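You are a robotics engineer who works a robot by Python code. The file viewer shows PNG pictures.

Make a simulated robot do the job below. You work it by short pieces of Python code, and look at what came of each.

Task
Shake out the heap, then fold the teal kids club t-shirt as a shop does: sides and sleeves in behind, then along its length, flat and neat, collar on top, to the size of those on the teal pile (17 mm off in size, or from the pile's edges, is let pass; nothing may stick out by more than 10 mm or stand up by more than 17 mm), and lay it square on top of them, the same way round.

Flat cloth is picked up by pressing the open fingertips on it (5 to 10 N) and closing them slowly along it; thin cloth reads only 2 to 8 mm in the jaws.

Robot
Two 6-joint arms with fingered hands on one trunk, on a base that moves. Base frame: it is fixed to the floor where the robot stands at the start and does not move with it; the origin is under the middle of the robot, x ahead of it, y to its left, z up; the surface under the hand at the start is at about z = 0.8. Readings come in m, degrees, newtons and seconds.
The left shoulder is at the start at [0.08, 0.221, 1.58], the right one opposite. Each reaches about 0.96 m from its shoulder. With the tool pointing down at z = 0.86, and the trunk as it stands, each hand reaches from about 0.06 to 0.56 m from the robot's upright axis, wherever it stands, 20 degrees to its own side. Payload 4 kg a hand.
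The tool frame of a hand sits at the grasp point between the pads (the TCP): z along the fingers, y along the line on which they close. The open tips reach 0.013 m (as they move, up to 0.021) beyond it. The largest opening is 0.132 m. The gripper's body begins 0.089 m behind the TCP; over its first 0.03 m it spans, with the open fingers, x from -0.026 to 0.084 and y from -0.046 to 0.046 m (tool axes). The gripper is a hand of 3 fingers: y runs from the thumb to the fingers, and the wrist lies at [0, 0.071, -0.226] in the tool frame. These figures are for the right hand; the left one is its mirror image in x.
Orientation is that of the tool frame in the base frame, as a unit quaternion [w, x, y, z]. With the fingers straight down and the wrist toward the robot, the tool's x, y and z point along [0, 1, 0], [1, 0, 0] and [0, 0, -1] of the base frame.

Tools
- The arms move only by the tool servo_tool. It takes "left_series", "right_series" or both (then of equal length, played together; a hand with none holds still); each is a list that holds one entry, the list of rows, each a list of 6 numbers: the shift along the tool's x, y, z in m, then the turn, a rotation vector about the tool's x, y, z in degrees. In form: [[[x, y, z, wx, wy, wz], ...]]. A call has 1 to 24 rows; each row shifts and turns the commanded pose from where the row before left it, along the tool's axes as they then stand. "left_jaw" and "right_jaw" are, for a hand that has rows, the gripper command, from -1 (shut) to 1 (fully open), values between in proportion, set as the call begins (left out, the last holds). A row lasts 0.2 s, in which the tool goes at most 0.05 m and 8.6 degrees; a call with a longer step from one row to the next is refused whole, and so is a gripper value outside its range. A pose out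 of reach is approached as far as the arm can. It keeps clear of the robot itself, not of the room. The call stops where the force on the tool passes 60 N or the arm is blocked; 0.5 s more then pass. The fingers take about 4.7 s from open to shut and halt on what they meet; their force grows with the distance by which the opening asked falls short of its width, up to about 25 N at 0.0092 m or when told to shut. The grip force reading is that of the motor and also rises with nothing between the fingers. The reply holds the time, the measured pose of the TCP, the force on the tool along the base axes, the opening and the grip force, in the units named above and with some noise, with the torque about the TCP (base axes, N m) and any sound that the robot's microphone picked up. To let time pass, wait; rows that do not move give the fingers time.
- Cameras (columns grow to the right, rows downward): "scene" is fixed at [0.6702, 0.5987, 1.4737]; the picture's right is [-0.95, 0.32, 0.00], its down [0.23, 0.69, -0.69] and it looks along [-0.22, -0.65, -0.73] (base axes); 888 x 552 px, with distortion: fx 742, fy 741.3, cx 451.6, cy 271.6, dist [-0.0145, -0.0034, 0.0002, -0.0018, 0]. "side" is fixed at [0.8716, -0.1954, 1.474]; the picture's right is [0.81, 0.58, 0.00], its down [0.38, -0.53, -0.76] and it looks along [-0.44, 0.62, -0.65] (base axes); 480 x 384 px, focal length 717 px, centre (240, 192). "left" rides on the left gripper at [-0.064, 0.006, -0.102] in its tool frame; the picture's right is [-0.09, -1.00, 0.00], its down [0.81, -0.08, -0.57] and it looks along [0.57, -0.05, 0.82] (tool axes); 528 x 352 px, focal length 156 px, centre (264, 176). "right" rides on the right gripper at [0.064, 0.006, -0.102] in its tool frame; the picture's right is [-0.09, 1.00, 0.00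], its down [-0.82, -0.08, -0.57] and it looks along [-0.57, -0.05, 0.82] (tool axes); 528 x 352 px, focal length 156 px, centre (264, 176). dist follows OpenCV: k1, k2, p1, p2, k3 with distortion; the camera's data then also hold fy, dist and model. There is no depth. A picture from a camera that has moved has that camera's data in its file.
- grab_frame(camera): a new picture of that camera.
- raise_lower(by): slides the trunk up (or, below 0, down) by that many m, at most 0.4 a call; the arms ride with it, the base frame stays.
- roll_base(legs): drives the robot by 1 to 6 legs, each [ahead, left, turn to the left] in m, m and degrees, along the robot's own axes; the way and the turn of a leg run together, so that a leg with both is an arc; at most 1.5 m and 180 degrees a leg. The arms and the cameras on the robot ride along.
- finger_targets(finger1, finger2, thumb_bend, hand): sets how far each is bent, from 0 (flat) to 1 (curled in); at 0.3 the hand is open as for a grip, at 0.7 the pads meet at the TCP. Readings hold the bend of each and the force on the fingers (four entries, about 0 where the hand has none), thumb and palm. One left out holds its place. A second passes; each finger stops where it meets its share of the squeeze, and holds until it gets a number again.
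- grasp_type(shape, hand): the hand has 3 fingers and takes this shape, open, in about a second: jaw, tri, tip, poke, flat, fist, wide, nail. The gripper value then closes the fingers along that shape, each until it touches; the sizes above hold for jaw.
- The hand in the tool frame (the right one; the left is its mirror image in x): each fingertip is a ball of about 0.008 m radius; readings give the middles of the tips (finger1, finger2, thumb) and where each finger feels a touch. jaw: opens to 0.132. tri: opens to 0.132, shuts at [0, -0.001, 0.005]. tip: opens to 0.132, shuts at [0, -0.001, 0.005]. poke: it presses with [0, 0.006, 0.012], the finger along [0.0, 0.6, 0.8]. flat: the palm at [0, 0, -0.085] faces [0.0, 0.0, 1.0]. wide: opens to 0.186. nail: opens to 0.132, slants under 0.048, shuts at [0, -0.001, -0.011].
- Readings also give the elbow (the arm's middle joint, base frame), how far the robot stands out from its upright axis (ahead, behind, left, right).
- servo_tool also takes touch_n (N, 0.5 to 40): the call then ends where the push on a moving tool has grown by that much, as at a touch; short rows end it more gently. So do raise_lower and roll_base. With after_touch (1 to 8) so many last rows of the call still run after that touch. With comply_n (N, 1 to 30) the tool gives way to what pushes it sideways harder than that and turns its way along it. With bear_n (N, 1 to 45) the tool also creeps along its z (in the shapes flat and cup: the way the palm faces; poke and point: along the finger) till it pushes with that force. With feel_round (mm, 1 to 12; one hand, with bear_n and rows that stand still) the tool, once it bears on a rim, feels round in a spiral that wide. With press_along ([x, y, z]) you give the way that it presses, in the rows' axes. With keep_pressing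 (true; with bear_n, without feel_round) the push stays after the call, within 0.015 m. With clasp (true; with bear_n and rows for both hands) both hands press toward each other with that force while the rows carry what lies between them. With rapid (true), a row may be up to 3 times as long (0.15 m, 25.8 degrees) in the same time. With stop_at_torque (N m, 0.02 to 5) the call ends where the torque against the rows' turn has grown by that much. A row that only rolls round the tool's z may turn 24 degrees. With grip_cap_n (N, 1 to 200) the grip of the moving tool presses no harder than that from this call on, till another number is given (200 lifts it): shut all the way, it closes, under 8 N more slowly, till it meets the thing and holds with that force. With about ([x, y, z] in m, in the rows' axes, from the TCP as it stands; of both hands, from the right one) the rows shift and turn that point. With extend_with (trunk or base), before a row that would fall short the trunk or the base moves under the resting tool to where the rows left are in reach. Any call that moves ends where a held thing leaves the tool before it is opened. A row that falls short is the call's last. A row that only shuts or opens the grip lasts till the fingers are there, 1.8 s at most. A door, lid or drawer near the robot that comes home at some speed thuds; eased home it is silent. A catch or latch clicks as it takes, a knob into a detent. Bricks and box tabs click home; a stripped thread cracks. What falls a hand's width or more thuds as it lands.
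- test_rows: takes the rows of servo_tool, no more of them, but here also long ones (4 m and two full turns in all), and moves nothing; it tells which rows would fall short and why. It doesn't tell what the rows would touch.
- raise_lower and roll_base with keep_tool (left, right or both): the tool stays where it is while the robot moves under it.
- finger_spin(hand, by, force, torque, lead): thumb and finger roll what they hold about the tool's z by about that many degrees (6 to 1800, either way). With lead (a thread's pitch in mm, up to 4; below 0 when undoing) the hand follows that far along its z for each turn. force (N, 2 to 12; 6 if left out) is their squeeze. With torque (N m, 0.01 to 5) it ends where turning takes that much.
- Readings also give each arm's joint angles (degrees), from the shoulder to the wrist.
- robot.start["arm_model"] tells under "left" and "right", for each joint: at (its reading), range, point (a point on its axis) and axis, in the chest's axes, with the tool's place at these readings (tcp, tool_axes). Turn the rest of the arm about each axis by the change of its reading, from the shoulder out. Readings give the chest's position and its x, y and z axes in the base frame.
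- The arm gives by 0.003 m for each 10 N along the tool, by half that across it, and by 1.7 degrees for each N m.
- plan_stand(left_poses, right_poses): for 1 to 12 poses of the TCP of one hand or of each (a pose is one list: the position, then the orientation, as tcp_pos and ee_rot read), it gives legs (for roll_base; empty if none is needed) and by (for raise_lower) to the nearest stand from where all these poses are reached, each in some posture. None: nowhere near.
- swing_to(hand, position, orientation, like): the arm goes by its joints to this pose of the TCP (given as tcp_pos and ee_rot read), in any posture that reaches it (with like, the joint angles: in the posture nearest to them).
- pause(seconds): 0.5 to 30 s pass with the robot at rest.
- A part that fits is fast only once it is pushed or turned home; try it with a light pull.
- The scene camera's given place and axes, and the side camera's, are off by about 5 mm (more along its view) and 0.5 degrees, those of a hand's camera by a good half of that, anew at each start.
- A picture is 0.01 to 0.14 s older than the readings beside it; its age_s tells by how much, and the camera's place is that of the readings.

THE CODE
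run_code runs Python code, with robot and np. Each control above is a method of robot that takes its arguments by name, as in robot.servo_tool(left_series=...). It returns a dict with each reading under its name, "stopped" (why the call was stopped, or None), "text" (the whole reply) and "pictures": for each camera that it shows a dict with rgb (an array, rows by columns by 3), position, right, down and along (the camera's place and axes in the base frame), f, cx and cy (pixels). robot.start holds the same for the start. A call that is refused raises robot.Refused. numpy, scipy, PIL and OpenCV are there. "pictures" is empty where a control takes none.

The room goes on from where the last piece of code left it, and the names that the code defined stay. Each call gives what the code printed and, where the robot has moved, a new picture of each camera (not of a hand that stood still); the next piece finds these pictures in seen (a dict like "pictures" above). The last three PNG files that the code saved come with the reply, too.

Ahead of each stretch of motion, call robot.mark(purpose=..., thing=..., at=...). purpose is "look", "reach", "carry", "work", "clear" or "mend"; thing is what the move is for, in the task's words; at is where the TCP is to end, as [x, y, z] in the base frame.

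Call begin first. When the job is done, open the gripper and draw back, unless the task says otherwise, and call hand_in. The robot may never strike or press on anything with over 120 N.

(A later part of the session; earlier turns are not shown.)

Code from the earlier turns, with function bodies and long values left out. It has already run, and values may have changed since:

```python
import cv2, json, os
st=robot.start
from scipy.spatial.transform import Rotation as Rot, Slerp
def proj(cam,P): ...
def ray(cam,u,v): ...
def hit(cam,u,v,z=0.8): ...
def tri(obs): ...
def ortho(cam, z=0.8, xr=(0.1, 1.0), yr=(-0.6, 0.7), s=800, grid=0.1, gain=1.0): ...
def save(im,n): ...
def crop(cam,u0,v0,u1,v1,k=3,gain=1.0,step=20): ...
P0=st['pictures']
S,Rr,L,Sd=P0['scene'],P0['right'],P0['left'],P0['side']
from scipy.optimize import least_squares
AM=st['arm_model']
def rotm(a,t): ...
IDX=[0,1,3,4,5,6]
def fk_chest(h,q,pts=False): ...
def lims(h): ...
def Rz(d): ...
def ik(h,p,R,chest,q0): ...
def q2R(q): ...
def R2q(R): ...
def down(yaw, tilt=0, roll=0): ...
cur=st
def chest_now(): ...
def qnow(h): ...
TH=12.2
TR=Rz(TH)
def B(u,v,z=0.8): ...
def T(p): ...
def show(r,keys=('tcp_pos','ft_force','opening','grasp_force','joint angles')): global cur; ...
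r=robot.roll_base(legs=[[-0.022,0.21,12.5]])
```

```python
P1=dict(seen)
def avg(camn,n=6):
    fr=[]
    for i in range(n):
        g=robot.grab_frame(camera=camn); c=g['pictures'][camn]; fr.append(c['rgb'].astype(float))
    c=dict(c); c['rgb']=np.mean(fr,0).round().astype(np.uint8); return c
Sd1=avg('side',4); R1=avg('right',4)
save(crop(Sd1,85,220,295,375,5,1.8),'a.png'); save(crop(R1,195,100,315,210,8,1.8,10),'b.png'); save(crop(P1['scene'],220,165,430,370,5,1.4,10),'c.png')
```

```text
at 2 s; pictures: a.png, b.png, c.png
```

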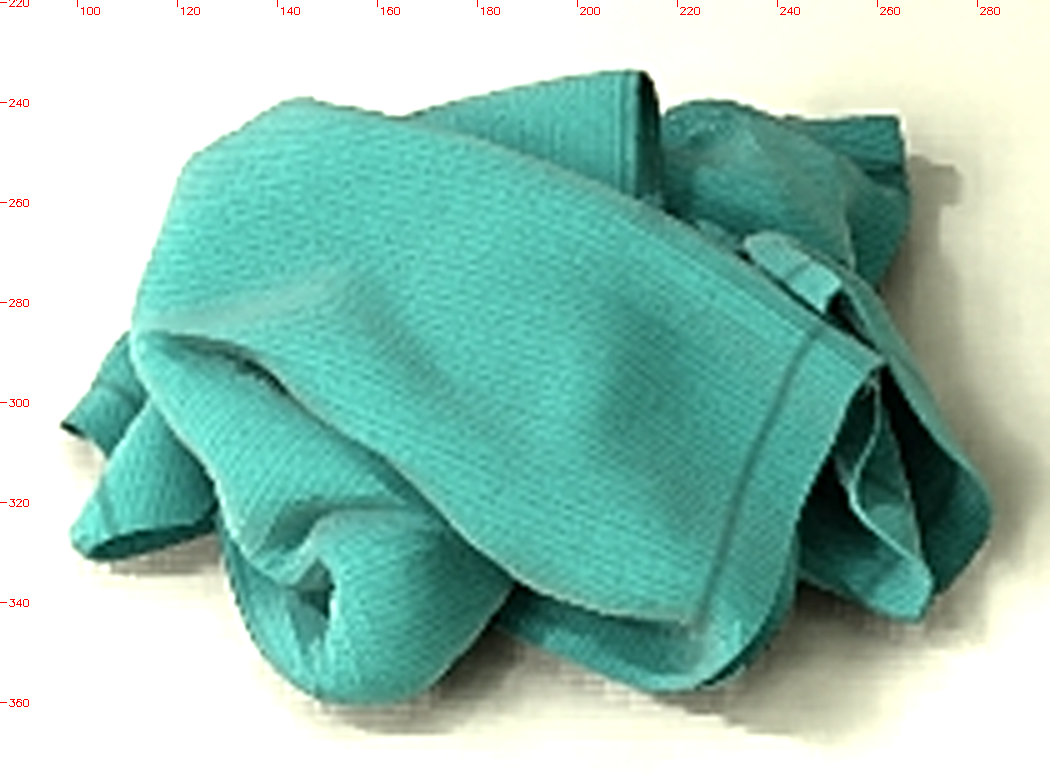

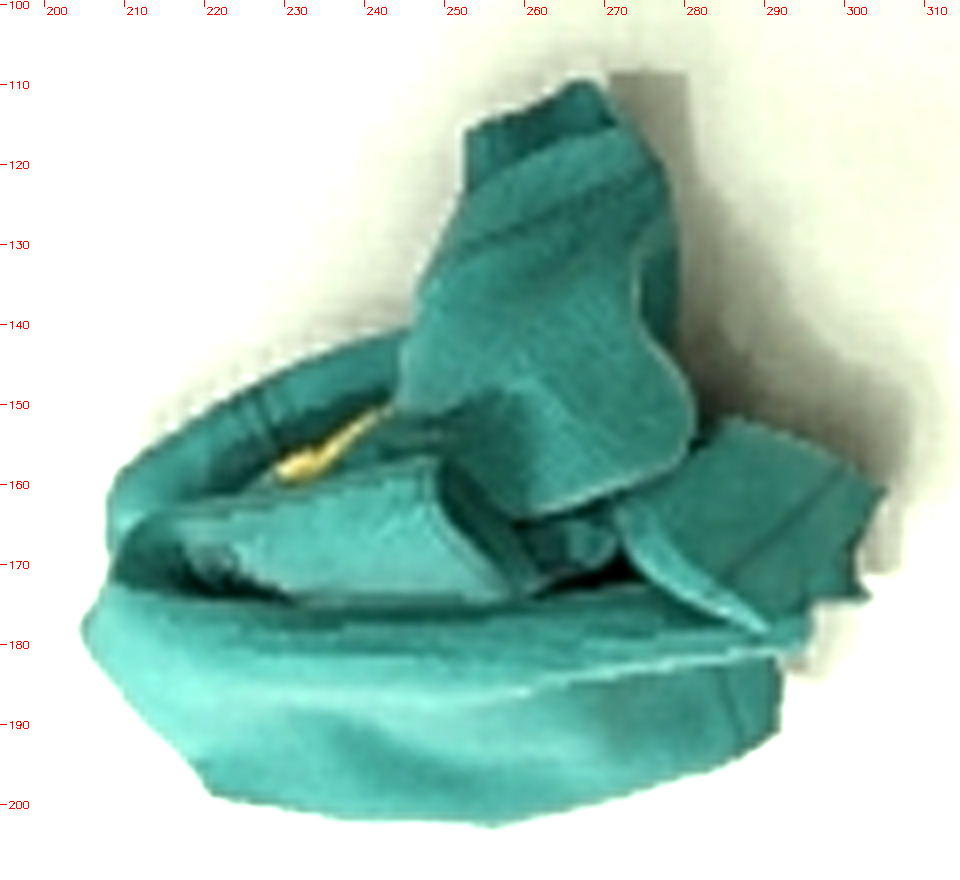

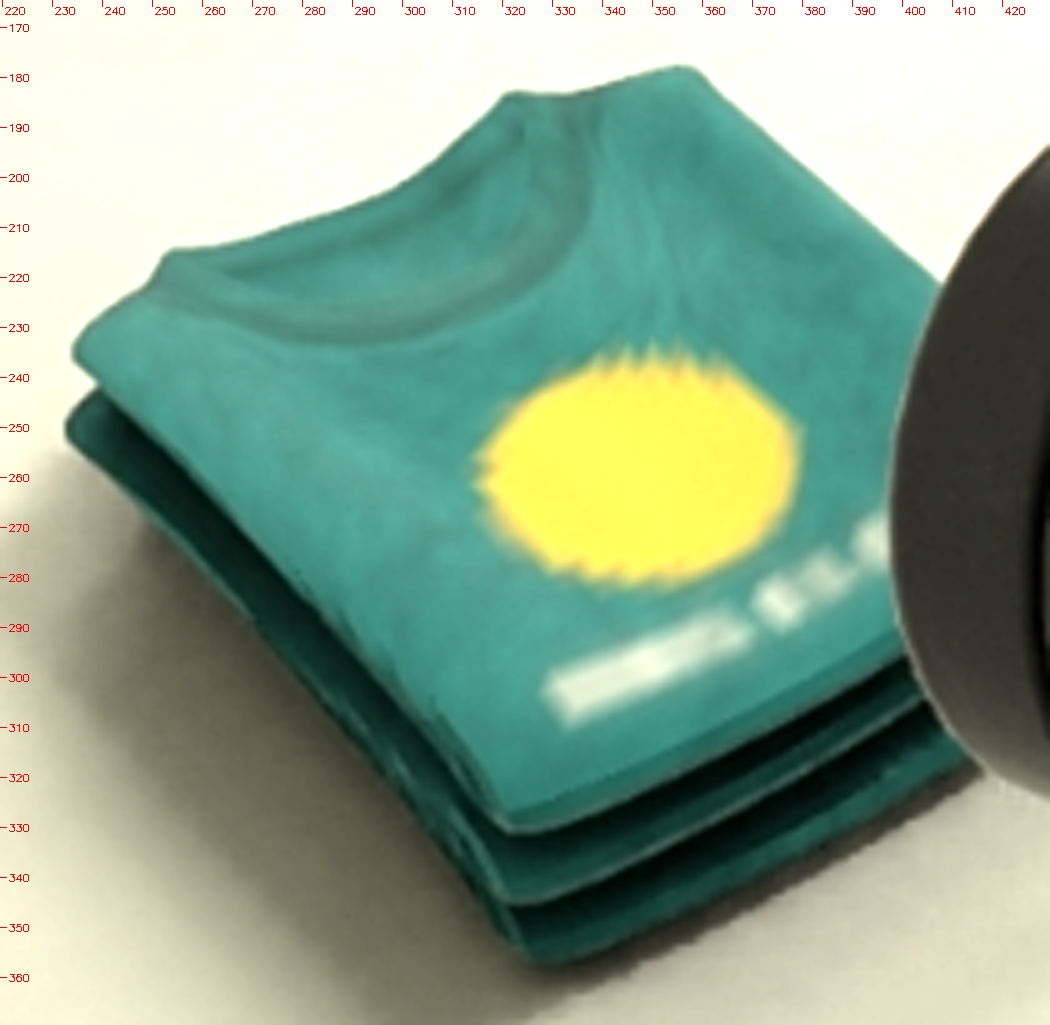

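```python
from scipy.interpolate import PchipInterpolator, CubicSpline
def tt(obs):
    P,e=tri(obs); return np.round(T(P),4),e
print(tt([(S,551,535),(R1,252.5,115.5)]))
print(tt([(S,546,500),(R1,249.5,131)]))
print(tt([(S,472,487),(R1,280,157)]))
print(tt([(Sd1,264,243),(R1,268,109)]))
print(tt([(S,403,498),(Sd1,283,323),(R1,305,161)]))
print(tt([(S,440,447),(Sd1,252,277),(R1,290,178)]))
print(tt([(S,534,456),(Sd1,213,233),(R1,249,157)]))
def orthoT(cam,z=0.8,ur=(0.2,1.0),vr=(-0.35,0.65),s=1000,grid=0.05,gain=1.3):
    c=dict(cam)
    for k in ('position','right','down','along'): c[k]=T(cam[k])
    return ortho(c,z,ur,vr,s,grid,gain)
save(orthoT(R1,0.825,(0.4,0.7),(0.0,0.32),3000,0.02,1.7),'a.png')

def pose(h):  # table frame
    return T(cur[h+'_tcp_pos']),TR.T@q2R(cur[h+'_ee_rot'])
def chestT(dz=0):
    cp,cR=chest_now(); return T(cp)+[0,0,dz],TR.T@cR
def fkT(h,q,ch=None):
    cp,cR=ch or chestT(); p,R,PP=fk_chest(h,q,True); return cR@p+cp,cR@R,[cR@a+cp for a in PP]
def ang(Ra,Rb): return np.degrees(np.linalg.norm(Rot.from_matrix(Ra.T@Rb).as_rotvec()))
def rows_of(p0,R0,poses):
    out=[]
    for p,R in poses:
        out.append([float(a) for a in np.r_[R0.T@(p-p0),np.degrees(Rot.from_matrix(R0.T@R).as_rotvec())]]); p0,R0=p,R
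    return out
def spline(wps,n,times=None,ease=True):
    # wps: list of (p,R) incl. start. returns n poses
    P=np.array([w[0] for w in wps],float); Rs=Rot.from_matrix([w[1] for w in wps])
    if times is None:
        d=[max(np.linalg.norm(P[i+1]-P[i])/0.05,ang(wps[i][1],wps[i+1][1])/8.6,1e-3) for i in range(len(P)-1)]
        times=np.r_[0,np.cumsum(d)]
    times=np.array(times,float); times=times/times[-1]
    s=np.arange(1,n+1)/n
    if ease: s=s-0.35*np.sin(2*np.pi*s)/(2*np.pi)
    s=np.clip(s,0,1)
    f=PchipInterpolator(times,P); sl=Slerp(times,Rs)
    return [(f(a),sl(a).as_matrix()) for a in s]
def jpath(h,q1,n,q0=None):
    q0=qnow(h) if q0 is None else q0
    pm,Rm=pose(h); pa,Ra,_=fkT(h,qnow(h)); out=[]
    for i in range(1,n+1):
        s=i/n; s=s-0.25*np.sin(2*np.pi*s)/(2*np.pi)
        p,R,_=fkT(h,q0+(q1-q0)*s); out.append((p+(pm-pa)*(1-s),R))
    return out
def segd(a,b,c,d):
    s=np.linspace(0,1,12)[:,None]; A=a+(b-a)*s; C=c+(d-c)*s
    return np.linalg.norm(A[:,None]-C[None],axis=-1).min()
def caps(h,q,ch=None,op=0.05):
    p,R,PP=fkT(h,q,ch); sx=1 if h=='right' else -1
    t=lambda v:p+R@np.array(v)
    return [(PP[1],PP[2],.06),(PP[2],PP[4],.05),(PP[4],t([0,0.02,-0.15]),.05),(t([0,0,-0.11]),t([0,0,-0.12]),.046),(t([sx*.07,0.006,-0.105]),t([sx*.06,0.006,-0.13]),.018),
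            (t([0,0.04,-0.09]),t([0,op/2+.008,0]),.022),(t([0,-0.04,-0.09]),t([0,-op/2-.008,0]),.012)]
def check(paths,ch=None,q0=None,verbose=True,op=0.05):
    ch=ch or chestT(); Q={}
    for h,ps in paths.items():
        q=(q0 or {}).get(h,qnow(h)); qs=[]; es=[]
        for p,R in ps:
            q,e=ik(h,p,R,ch,q); qs.append(q); es.append(e)
        Q[h]=np.array(qs)
        if verbose: print(h,'maxerr %.4f'%max(es),'at',int(np.argmax(es)),'qmin',Q[h].min(0).round(),'qmax',Q[h].max(0).round(),'maxdq',np.abs(np.diff(np.vstack([(q0 or {}).get(h,qnow(h)),Q[h]]),axis=0)).max().round(1),'end',Q[h][-1].round())
    n=max(len(v) for v in Q.values()); dm=[]
    for i in range(n):
        cs=[caps(h,Q[h][min(i,len(Q[h])-1)] if h in Q else (q0 or {}).get(h,qnow(h)),ch,op) for h in ('left','right')]
        dm.append(min((segd(a,b,c,d)-r-s,i,j,k) for j,(a,b,r) in enumerate(cs[0]) for k,(c,d,s) in enumerate(cs[1])))
    if verbose: print('arm gap',np.round(min(dm),3))
    return Q
def play(paths,quiet=False,**kw):
    global cur
    R={h:rows_of(*pose(h),ps) for h,ps in paths.items()}
    n=len(next(iter(R.values())))
    assert n<=24,n
    r=robot.servo_tool(**{h+'_series':[R[h]] for h in R},**kw)
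    if quiet: cur={**cur,**r}
    else: show(r)
    for h,ps in paths.items():
        print('  err',h,np.round(pose(h)[0]-ps[-1][0],4),round(ang(pose(h)[1],ps[-1][1]),1))
    return r
def steps(paths):
    for h,ps in paths.items():
        a=np.array(rows_of(*pose(h),ps)); print(h,len(a),'max step',np.linalg.norm(a[:,:3],axis=1).max().round(4),np.linalg.norm(a[:,3:],axis=1).max().round(2))
def mark(purpose,thing,p): robot.mark(purpose=purpose,thing=thing,at=[float(a) for a in B(*p)])
SH='teal kids club t-shirt'
```

```text
(array([0.5436, 0.2365, 0.7876]), [array([3.1, 3.1]), array([0.7, 2.1])])
(array([0.5354, 0.2132, 0.8088]), [array([2.7, 4. ]), array([0.4, 2.4])])
(array([0.5914, 0.164 , 0.8196]), [array([-0.2, -1.2]), array([ 0.1, -0.5])])
(array([0.5735, 0.2536, 0.8057]), [array([-0.2,  0.1]), array([ 0.1, -0.1])])
(array([0.6472, 0.1376, 0.8057]), [array([4.8, 0.6]), array([2.2, 1.7]), array([0.5, 1.2])])
(array([0.6062, 0.1388, 0.8661]), [array([4.7, 0.9]), array([2.1, 1.9]), array([0.5, 1.6])])
(array([0.5352, 0.1888, 0.8636]), [array([ 5.1, -0.7]), array([2.8, 2. ]), array([0.3, 1.3])])
at 2 s; pictures: a.png
```

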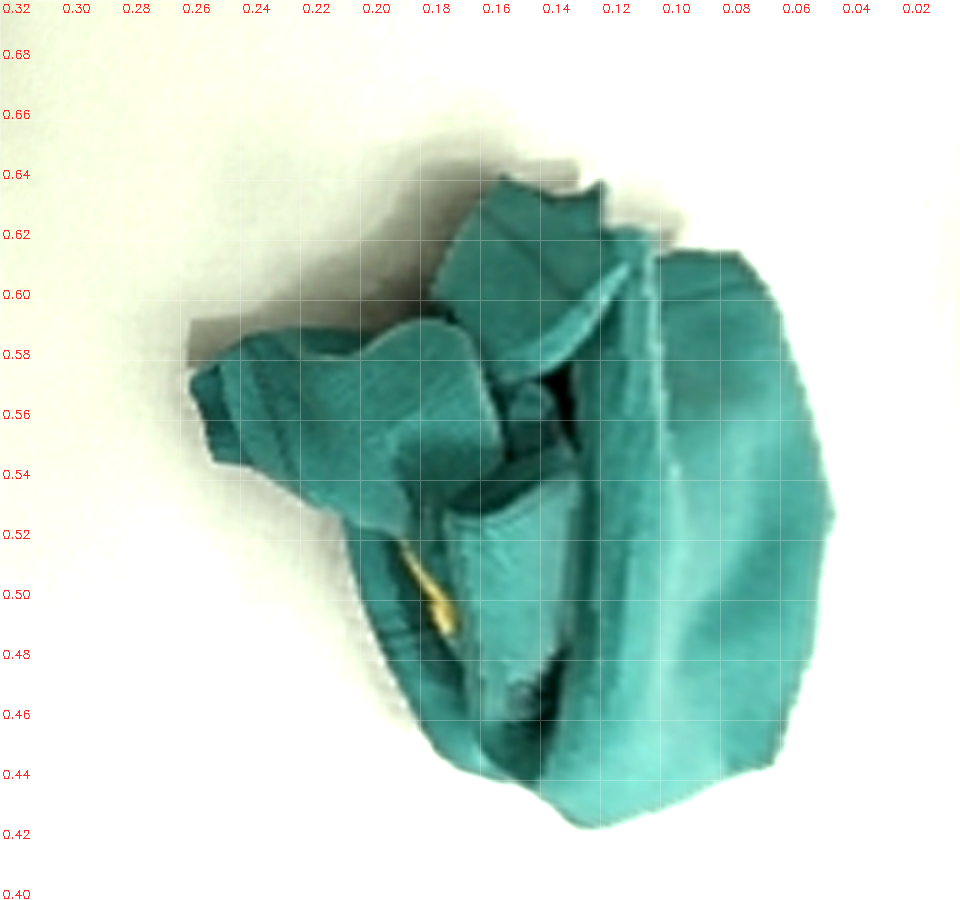

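```python
def side_pose(h,heading,pitch=0,roll=0):
    # tool z along heading, pitched down; camera on top
    z=np.array([np.cos(np.radians(heading))*np.cos(np.radians(pitch)),np.sin(np.radians(heading))*np.cos(np.radians(pitch)),-np.sin(np.radians(pitch))])
    up=np.array([0,0,1.]); x=up-z*(up@z); x/=np.linalg.norm(x)
    if h=='left': x=-x
    y=np.cross(z,x); return np.stack([x,y,z],1)@Rz(roll)
def sols(h,p,R,ch=None):
    ch=ch or chestT(); out=[]
    for g5 in (-100,0,100):
      for g6 in (-60,60):
        for g7 in (-110,0,110):
            q,e=ik(h,p,R,ch,np.array([0,30,70,g5,g6,g7.real]))
            if e<0.002 and not any(np.abs(q-a).max()<2 for a in out): out.append(q)
    return [a.round() for a in out]
ch2=chestT(-0.18)
print(sols('left',[0.562,0.228,0.90],down(140),ch2))
print(sols('left',[0.562,0.228,0.81],down(140),ch2))
for pit in (0,20,40):
  for hd in (-60,-40,-20):
    print('L hang',hd,pit,sols('left',[0.47,0.16,1.36],side_pose('left',hd,pit),ch2))
for hd in (30,50,70):
    print('R wait',hd,sols('right',[0.38,-0.07,1.1],side_pose('right',hd,25),ch2))
```

```text
[array([-22.,  14.,  96.,  13., -72., 161.])]
[array([-22.,  12.,  83.,  14., -58., 158.])]
L hang -60 0 [array([  -9.,   21.,  135.,  -89.,   91., -114.]), array([ -9.,  21., 135.,  92., -91.,  66.])]
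L hang -40 0 [array([ -18.,   15.,  147., -116.,   82., -107.]), array([-18.,  15., 147.,  64., -82.,  73.])]
L hang -20 0 []
L hang -60 20 [array([-11.,  34., 133., -92., 105., -90.]), array([ -11.,   34.,  133.,   88., -105.,   90.])]
L hang -40 20 [array([ -19.,   31.,  145., -117.,  103.,  -81.]), array([ -19.,   31.,  145.,   63., -103.,   99.])]
L hang -20 20 []
L hang -60 40 []
L hang -40 40 []
L hang -20 40 []
R wait 30 []
R wait 50 []
R wait 70 []
at 2 s; pictures: none, as the robot has not moved
```

```python
ch2=chestT(-0.08)
for yaw in (110,125,140): print(yaw,sols('left',[0.562,0.228,0.805],down(yaw),ch2))
for pit in (0,20,40):
  for hd in (-60,-40):
    for ro in (0,45,-45):
      print('L hang',hd,pit,ro,sols('left',[0.50,0.13,1.36],side_pose('left',hd,pit,ro),ch2))
for hd in (30,50,70,90):
  for pit in (0,25):
    print('R wait',hd,pit,sols('right',[0.48,-0.06,1.1],side_pose('right',hd,pit),ch2))
```

```text
110 [array([ -18.,   20.,   54., -141.,   54.,  -70.]), array([-18.,  20.,  54.,  39., -54., 110.])]
125 [array([ -20.,   17.,   58., -148.,   46.,  -52.]), array([-20.,  17.,  58.,  32., -46., 128.])]
140 [array([ -22.,   16.,   60., -161.,   39.,  -30.]), array([-22.,  16.,  60.,  19., -39., 150.])]
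L hang -60 0 0 [array([ -13.,   12.,  124.,  -92.,   89., -134.]), array([-13.,  12., 124.,  88., -89.,  46.])]
L hang -60 0 45 [array([ -15.,   16.,  130., -117.,  105., -162.]), array([ -15.,   16.,  130.,   64., -105.,   18.])]
L hang -60 0 -45 [array([ -15.,    5.,  123.,  -75.,   64., -111.]), array([-15.,   5., 123., 105., -64.,  69.])]
L hang -40 0 0 [array([ -21.,    3.,  135., -114.,   70., -127.]), array([-21.,   3., 135.,  66., -70.,  53.])]
L hang -40 0 45 [array([ -25.,   10.,  139., -140.,   94., -150.]), array([-25.,  10., 139.,  40., -94.,  30.])]
L hang -40 0 -45 [array([ -25.,   -3.,  132.,  -93.,   40., -113.]), array([-25.,  -3., 132.,  87., -40.,  67.])]
L hang -60 20 0 [array([ -14.,   22.,  126., -100.,  102., -109.]), array([ -14.,   22.,  126.,   80., -102.,   71.])]
L hang -60 20 45 []
L hang -60 20 -45 [array([-14.,  13., 129., -97.,  72., -80.]), array([-14.,  13., 129.,  83., -73., 100.])]
L hang -40 20 0 [array([ -22.,   16.,  137., -123.,   91., -100.]), array([-22.,  16., 137.,  57., -91.,  80.])]
L hang -40 20 45 []
L hang -40 20 -45 [array([ -25.,    6.,  139., -126.,   57.,  -70.]), array([-25.,   6., 139.,  54., -57., 110.])]
L hang -60 40 0 []
L hang -60 40 45 []
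L hang -60 40 -45 [array([ -17.,   25.,  129., -111.,   89.,  -58.]), array([-17.,  25., 129.,  69., -89., 122.])]
L hang -40 40 0 [array([ -24.,   30.,  131., -124.,  110.,  -80.]), array([ -24.,   30.,  131.,   57., -110.,  100.])]
L hang -40 40 45 []
L hang -40 40 -45 [array([ -26.,   21.,  138., -138.,   82.,  -48.]), array([-26.,  21., 138.,  42., -82., 132.])]
R wait 30 0 [array([  45.,   -7.,  100.,   91., -114.,    3.])]
R wait 30 25 []
R wait 50 0 []
R wait 50 25 []
R wait 70 0 []
R wait 70 25 []
R wait 90 0 []
R wait 90 25 []
at 2 s; pictures: none, as the robot has not moved
```

```python
def enh(im,clip=3.0):
    lab=cv2.cvtColor(im,cv2.COLOR_RGB2LAB); lab[...,0]=cv2.createCLAHE(clip,(4,4)).apply(lab[...,0]); return cv2.cvtColor(lab,cv2.COLOR_LAB2RGB)
save(enh(crop(S,460,390,600,552,7,1.8,10)),'a.png')
Sd1=avg('side',10)
save(enh(crop(Sd1,90,270,190,365,10,1.7,10)),'b.png'); save(enh(crop(Sd1,170,225,290,350,8,1.7,10)),'c.png')
```

```text
at 2 s; pictures: a.png, b.png, c.png
```

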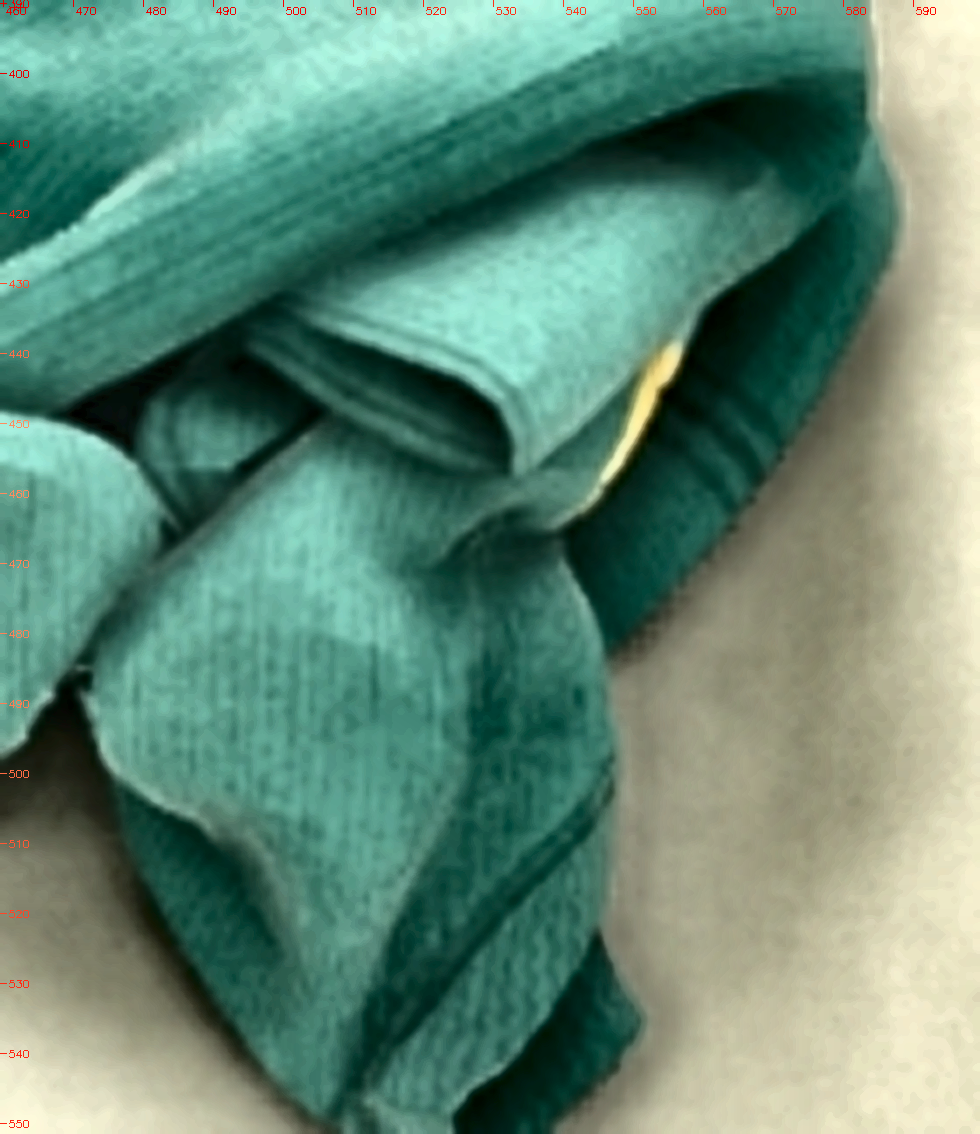

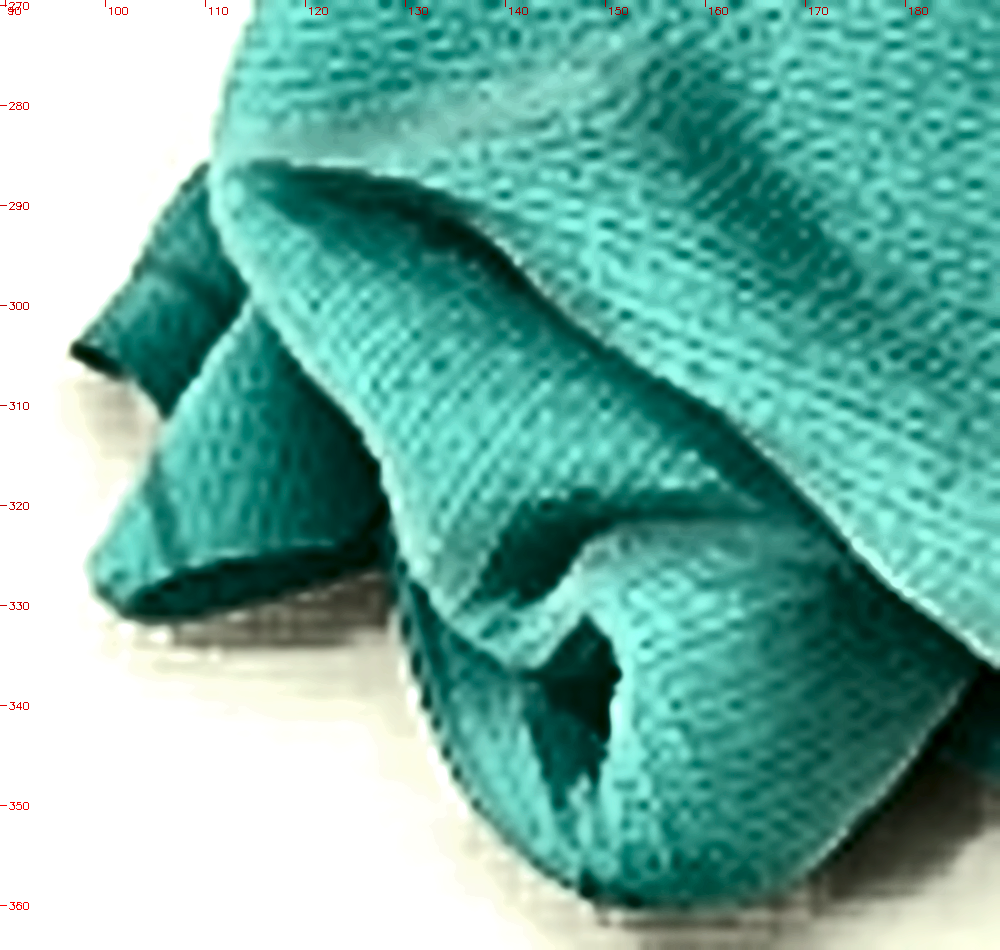

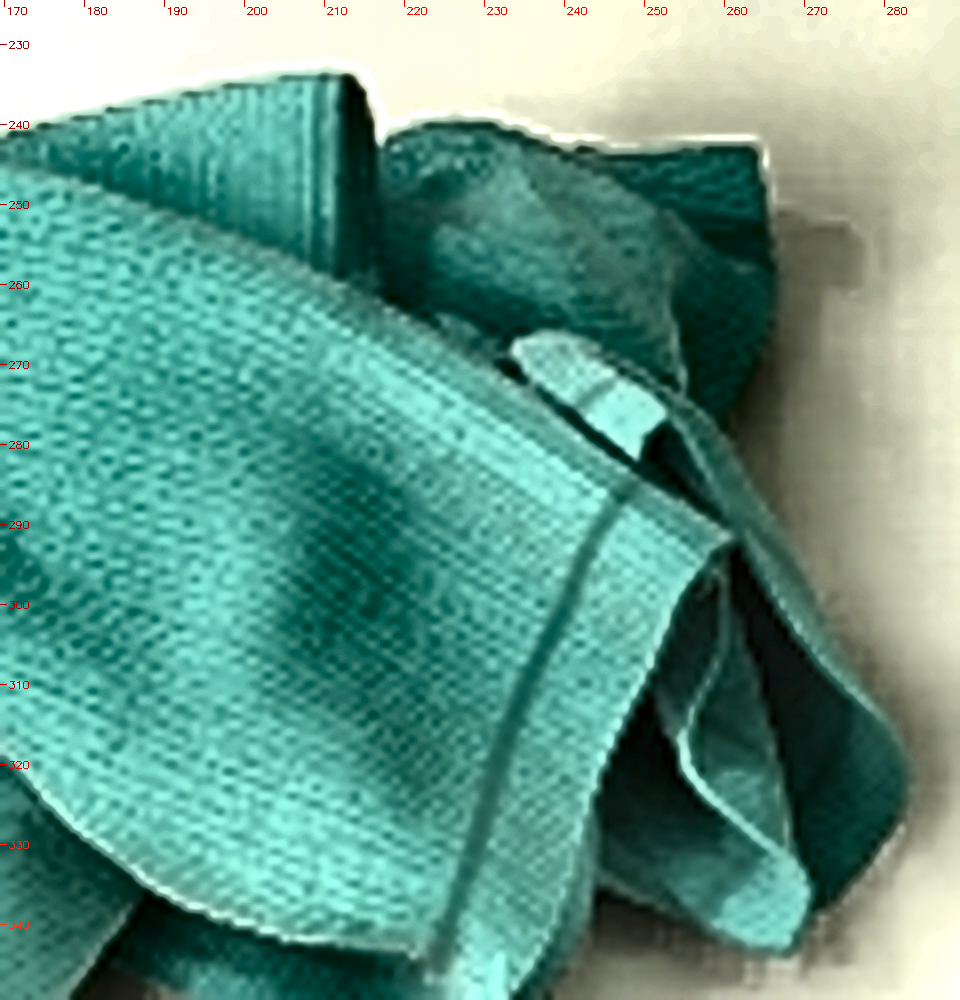

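```python
for uv in ((0.5,0.15),(0.55,0.15),(0.6,0.15),(0.55,0.22)):
    print(uv,[(z,proj(S,B(*uv,z)).round().tolist(),proj(Sd,B(*uv,z)).round().tolist()) for z in (0.85,1.0,1.15,1.25)])
for p in ([0.50,0.0,1.1],[0.47,-0.03,1.08]):
  for hd in (0,15,30):
    for pit in (10,30):
      for ro in (0,-30):
        print('R wait',p,hd,pit,ro,sols('right',p,side_pose('right',hd,pit,ro),ch2))
```

```text
(0.5, 0.15) [(0.85, [544.0, 415.0], [176.0, 256.0]), (1.0, [561.0, 317.0], [168.0, 158.0]), (1.15, [584.0, 176.0], [158.0, 31.0]), (1.25, [606.0, 44.0], [149.0, -76.0])]
(0.55, 0.15) [(0.85, [502.0, 438.0], [214.0, 268.0]), (1.0, [511.0, 341.0], [210.0, 169.0]), (1.15, [524.0, 201.0], [206.0, 42.0]), (1.25, [536.0, 67.0], [202.0, -67.0])]
(0.6, 0.15) [(0.85, [457.0, 463.0], [253.0, 280.0]), (1.0, [458.0, 367.0], [254.0, 182.0]), (1.15, [459.0, 228.0], [256.0, 53.0]), (1.25, [461.0, 92.0], [258.0, -57.0])]
(0.55, 0.22) [(0.85, [544.0, 497.0], [237.0, 230.0]), (1.0, [563.0, 404.0], [237.0, 133.0]), (1.15, [590.0, 266.0], [236.0, 9.0]), (1.25, [616.0, 130.0], [236.0, -94.0])]
R wait [0.5, 0.0, 1.1] 0 10 0 [array([  20.,  -27.,  122., -101.,   61., -164.]), array([ 20., -27., 122.,  79., -61.,  16.])]
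R wait [0.5, 0.0, 1.1] 0 10 -30 [array([  17.,  -26.,  127., -126.,   65., -170.]), array([ 17., -26., 127.,  54., -65.,  10.])]
R wait [0.5, 0.0, 1.1] 0 30 0 [array([  18.,  -22.,  130., -122.,   73., -130.]), array([ 18., -22., 130.,  58., -73.,  50.])]
R wait [0.5, 0.0, 1.1] 0 30 -30 [array([  14.,  -18.,  133., -138.,   88., -144.]), array([ 14., -18., 133.,  42., -88.,  36.])]
R wait [0.5, 0.0, 1.1] 15 10 0 [array([  30.,  -20.,  117.,  -98.,   86., -166.]), array([ 30., -20., 117.,  82., -86.,  14.])]
R wait [0.5, 0.0, 1.1] 15 10 -30 [array([ 27., -20., 122.,  62., -87.,  -1.])]
R wait [0.5, 0.0, 1.1] 15 30 0 [array([  26.,  -15.,  125., -113.,   93., -139.]), array([ 26., -15., 125.,  67., -93.,  41.])]
R wait [0.5, 0.0, 1.1] 15 30 -30 [array([  22.,  -12.,  128., -130.,  103., -157.]), array([  22.,  -12.,  128.,   50., -103.,   23.])]
R wait [0.5, 0.0, 1.1] 30 10 0 [array([  34.,  -11.,  109.,  -96.,  104., -166.]), array([  34.,  -11.,  109.,   84., -104.,   14.])]
R wait [0.5, 0.0, 1.1] 30 10 -30 [array([  32.,  -11.,  115.,   66., -105.,   -8.]), array([  32.,  -11.,  115., -114.,  105.,  172.])]
R wait [0.5, 0.0, 1.1] 30 30 0 [array([  29.,   -7.,  118., -107.,  109., -144.]), array([  29.,   -7.,  118.,   73., -109.,   36.])]
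R wait [0.5, 0.0, 1.1] 30 30 -30 []
R wait [0.47, -0.03, 1.08] 0 10 0 [array([  31.,  -29.,  120.,  -98.,   71., -170.]), array([ 31., -29., 119.,  82., -71.,  10.])]
R wait [0.47, -0.03, 1.08] 0 10 -30 [array([ 28., -29., 125.,  59., -72.,  -0.])]
R wait [0.47, -0.03, 1.08] 0 30 0 [array([  28.,  -25.,  129., -117.,   79., -139.]), array([ 28., -25., 129.,  63., -79.,  41.])]
R wait [0.47, -0.03, 1.08] 0 30 -30 [array([  23.,  -22.,  132., -135.,   90., -153.]), array([ 23., -22., 132.,  45., -90.,  27.])]
R wait [0.47, -0.03, 1.08] 15 10 0 [array([  39.,  -21.,  114.,  -97.,   95., -171.]), array([ 39., -21., 114.,  83., -95.,   9.])]
R wait [0.47, -0.03, 1.08] 15 10 -30 [array([ 37., -21., 120.,  64., -94.,  -9.]), array([  37.,  -21.,  120., -116.,   94.,  171.])]
R wait [0.47, -0.03, 1.08] 15 30 0 [array([  34.,  -17.,  124., -111.,   99., -145.]), array([ 34., -17., 124.,  69., -99.,  35.])]
R wait [0.47, -0.03, 1.08] 15 30 -30 [array([  30.,  -15.,  128., -129.,  106., -165.]), array([  30.,  -15.,  128.,   51., -106.,   15.])]
R wait [0.47, -0.03, 1.08] 30 10 0 [array([  41.,  -12.,  107.,  -96.,  112., -171.]), array([  41.,  -12.,  107.,   84., -112.,    9.])]
R wait [0.47, -0.03, 1.08] 30 10 -30 [array([  40.,  -12.,  113.,   65., -111.,  -15.]), array([  40.,  -12.,  113., -115.,  111.,  165.])]
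R wait [0.47, -0.03, 1.08] 30 30 0 [array([  37.,   -9.,  117., -107.,  115., -150.]), array([  37.,   -9.,  117.,   73., -115.,   30.])]
R wait [0.47, -0.03, 1.08] 30 30 -30 []
at 2 s; pictures: none, as the robot has not moved
```

```python
qL,e1=ik('left',[0.562,0.228,0.885],down(130),ch2,np.array([-20,17,58,32,-46,128.]))
qR,e2=ik('right',[0.50,-0.04,1.10],side_pose('right',10,30),ch2,np.array([26,-15,125,67,-93,41.]))
print(qL,qR,e1,e2)
paths={'left':jpath('left',qL,22),'right':jpath('right',qR,22)}
steps(paths); check(paths,op=0.1)
for h in paths: print(np.array([p for p,R in paths[h]])[::3].round(3))
tr=robot.test_rows(**{h+'_series':[rows_of(*pose(h),paths[h])] for h in paths}); print(tr['text'])
```

```text
[-20.24854578  13.37202547  77.34756667  22.60831092 -56.97431027
 143.10676814] [ 31.23549152 -14.3612532  124.92298828  67.22970717 -93.27458766
  41.35928276] 7.43837662189339e-15 2.0468371251421067e-13
left 22 max step 0.0204 7.79
right 22 max step 0.0233 5.62
left maxerr 0.0000 at 12 qmin [ -20.   13.   55.    1. -102.    5.] qmax [ -1.  37.  77.  23. -57. 143.] maxdq 8.1 end [-20.  13.  77.  23. -57. 143.]
right maxerr 0.0000 at 19 qmin [ -22.  -14.   38.   18. -114.   27.] qmax [ 31.  41. 125.  67. -93.  41.] maxdq 5.1 end [ 31. -14. 125.  67. -93.  41.]
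arm gap [0.089 0.    4.    2.   ]
[[0.728 0.443 1.046]
 [0.729 0.432 1.038]
 [0.72  0.416 1.028]
 [0.697 0.391 1.014]
 [0.661 0.356 0.995]
 [0.622 0.312 0.978]
 [0.589 0.269 0.968]
 [0.562 0.228 0.965]]
[[ 0.572  0.242  0.994]
 [ 0.587  0.207  0.987]
 [ 0.598  0.162  0.988]
 [ 0.598  0.107  1.004]
 [ 0.583  0.052  1.039]
 [ 0.557  0.008  1.085]
 [ 0.528 -0.021  1.134]
 [ 0.5   -0.04   1.18 ]]
every row is in reach
left fingertips at the last pose, as now bent (base frame): [[0.449, 0.394, 0.961], [0.434, 0.375, 0.96], [0.559, 0.293, 0.961]]
right fingertips at the last pose, as now bent (base frame): [[0.534, -0.002, 1.188], [0.523, -0.006, 1.167], [0.471, 0.134, 1.178]]
at 2 s; pictures: scene, side
```

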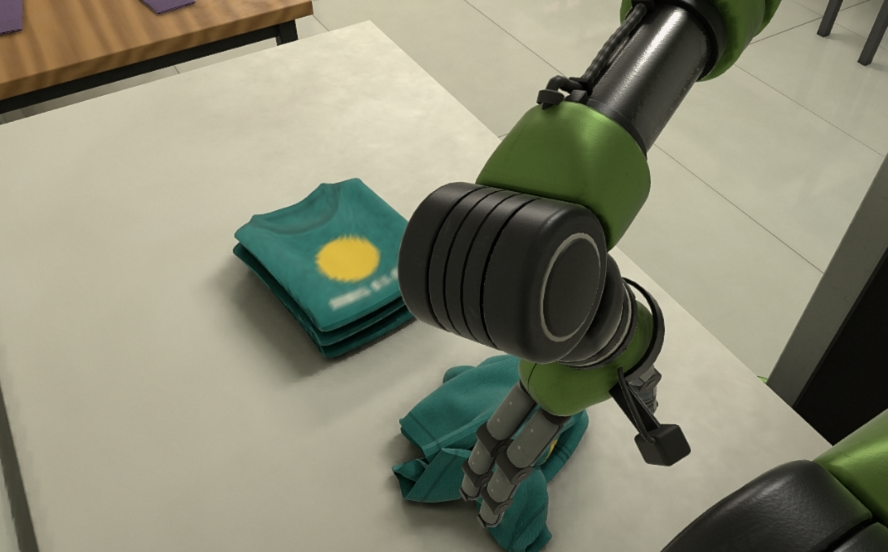

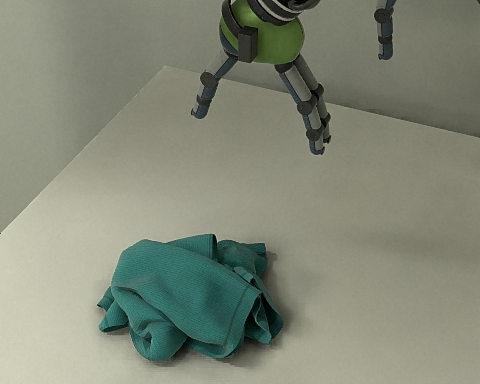

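```python
def J(op): return float(np.clip(op/0.132*2-1,-1,1))
mark('reach','heap ('+SH+')',[0.562,0.228,0.885])
r=play(paths,left_jaw=J(0.06),right_jaw=J(0.07))
r=robot.raise_lower(by=-0.08); show(r); print(r['chest position'],r['left_fingertips'])
```

```text
t 7.9 stopped None
  left uvz [0.5601 0.2252 0.9657] {'ft_force': [0.9, 0.1, 0.0], 'opening': 0.0597, 'grasp_force': 0.0, 'joint angles': [-20.5, 12.6, 0.0, 78.7, 22.4, -57.2, 143.2]}
  right uvz [ 0.4983 -0.0432  1.18  ] {'ft_force': [2.3, 0.5, -0.5], 'opening': 0.0694, 'grasp_force': 0.1, 'joint angles': [31.9, -14.8, 0.0, 125.4, 67.8, -93.8, 40.9]}
  err left [-0.0019 -0.0027  0.0007] 0.4
  err right [-0.0017 -0.0032  0.0001] 0.4
t 9.4 stopped None
  left uvz [0.5608 0.2258 0.886 ] {'ft_force': [0.6, 0.4, 0.4], 'opening': 0.0597, 'grasp_force': 0.1, 'joint angles': [-20.4, 12.6, 0.0, 78.7, 22.4, -57.3, 143.1]}
  right uvz [ 0.4986 -0.0435  1.1006] {'ft_force': [2.8, 0.8, -0.7], 'opening': 0.0694, 'grasp_force': 0.0, 'joint angles': [31.9, -14.8, 0.0, 125.5, 67.8, -93.9, 40.9]}
[-0.0423, 0.211, 1.5002] [[-0.0121, 0.0384, 0.0048], [0.0123, 0.0375, 0.0054], [0.0003, -0.0389, 0.0045]]
at 9 s; pictures: scene, right, left, side
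```

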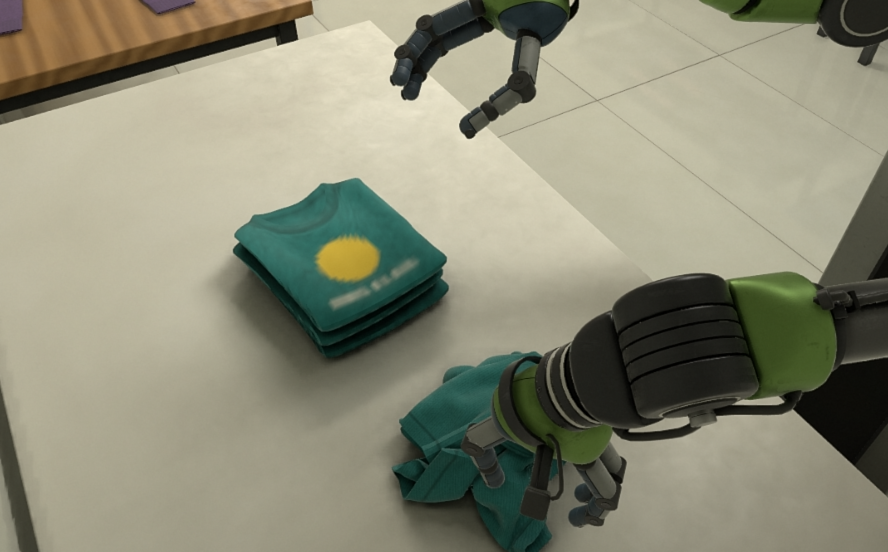

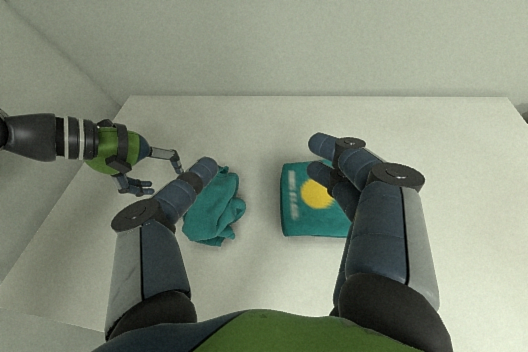

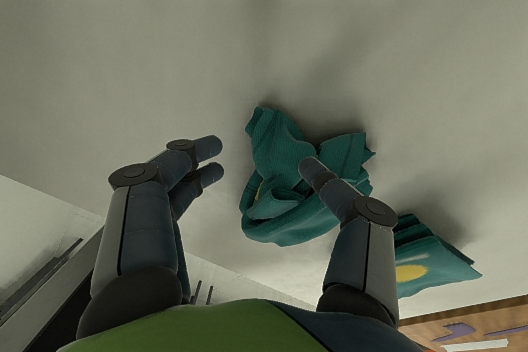

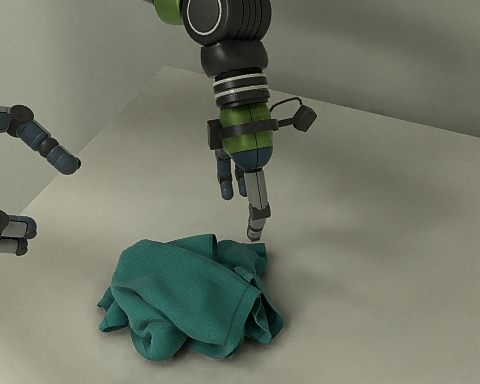

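```python
P2=dict(seen); L2=avg('left',4)
save(enh(crop(L2,225,90,385,255,6,1.8,10),2),'a.png')
save(orthoT(L2,0.812,(0.48,0.68),(0.1,0.32),4000,0.02,1.8),'b.png')
def tips(h):
    p,R=pose(h); return [p+R@np.array(t) for t in cur[h+'_fingertips']]
def overlay(cam,pts,k=2):
    im=cv2.resize(cam['rgb'],None,fx=k,fy=k,interpolation=cv2.INTER_CUBIC)
    for p in pts:
        u,v=(proj(cam,B(*p))+.5)*k; cv2.circle(im,(int(u),int(v)),3,(255,0,0),-1)
    return im
save(np.hstack([overlay(P2['scene'],tips('left')+tips('right'))[:,700:1400],cv2.copyMakeBorder(overlay(P2['side'],tips('left')+tips('right'))[:,:600],0,336,0,0,0)]),'c.png')
```

```text
at 9 s; pictures: a.png, b.png, c.png
```

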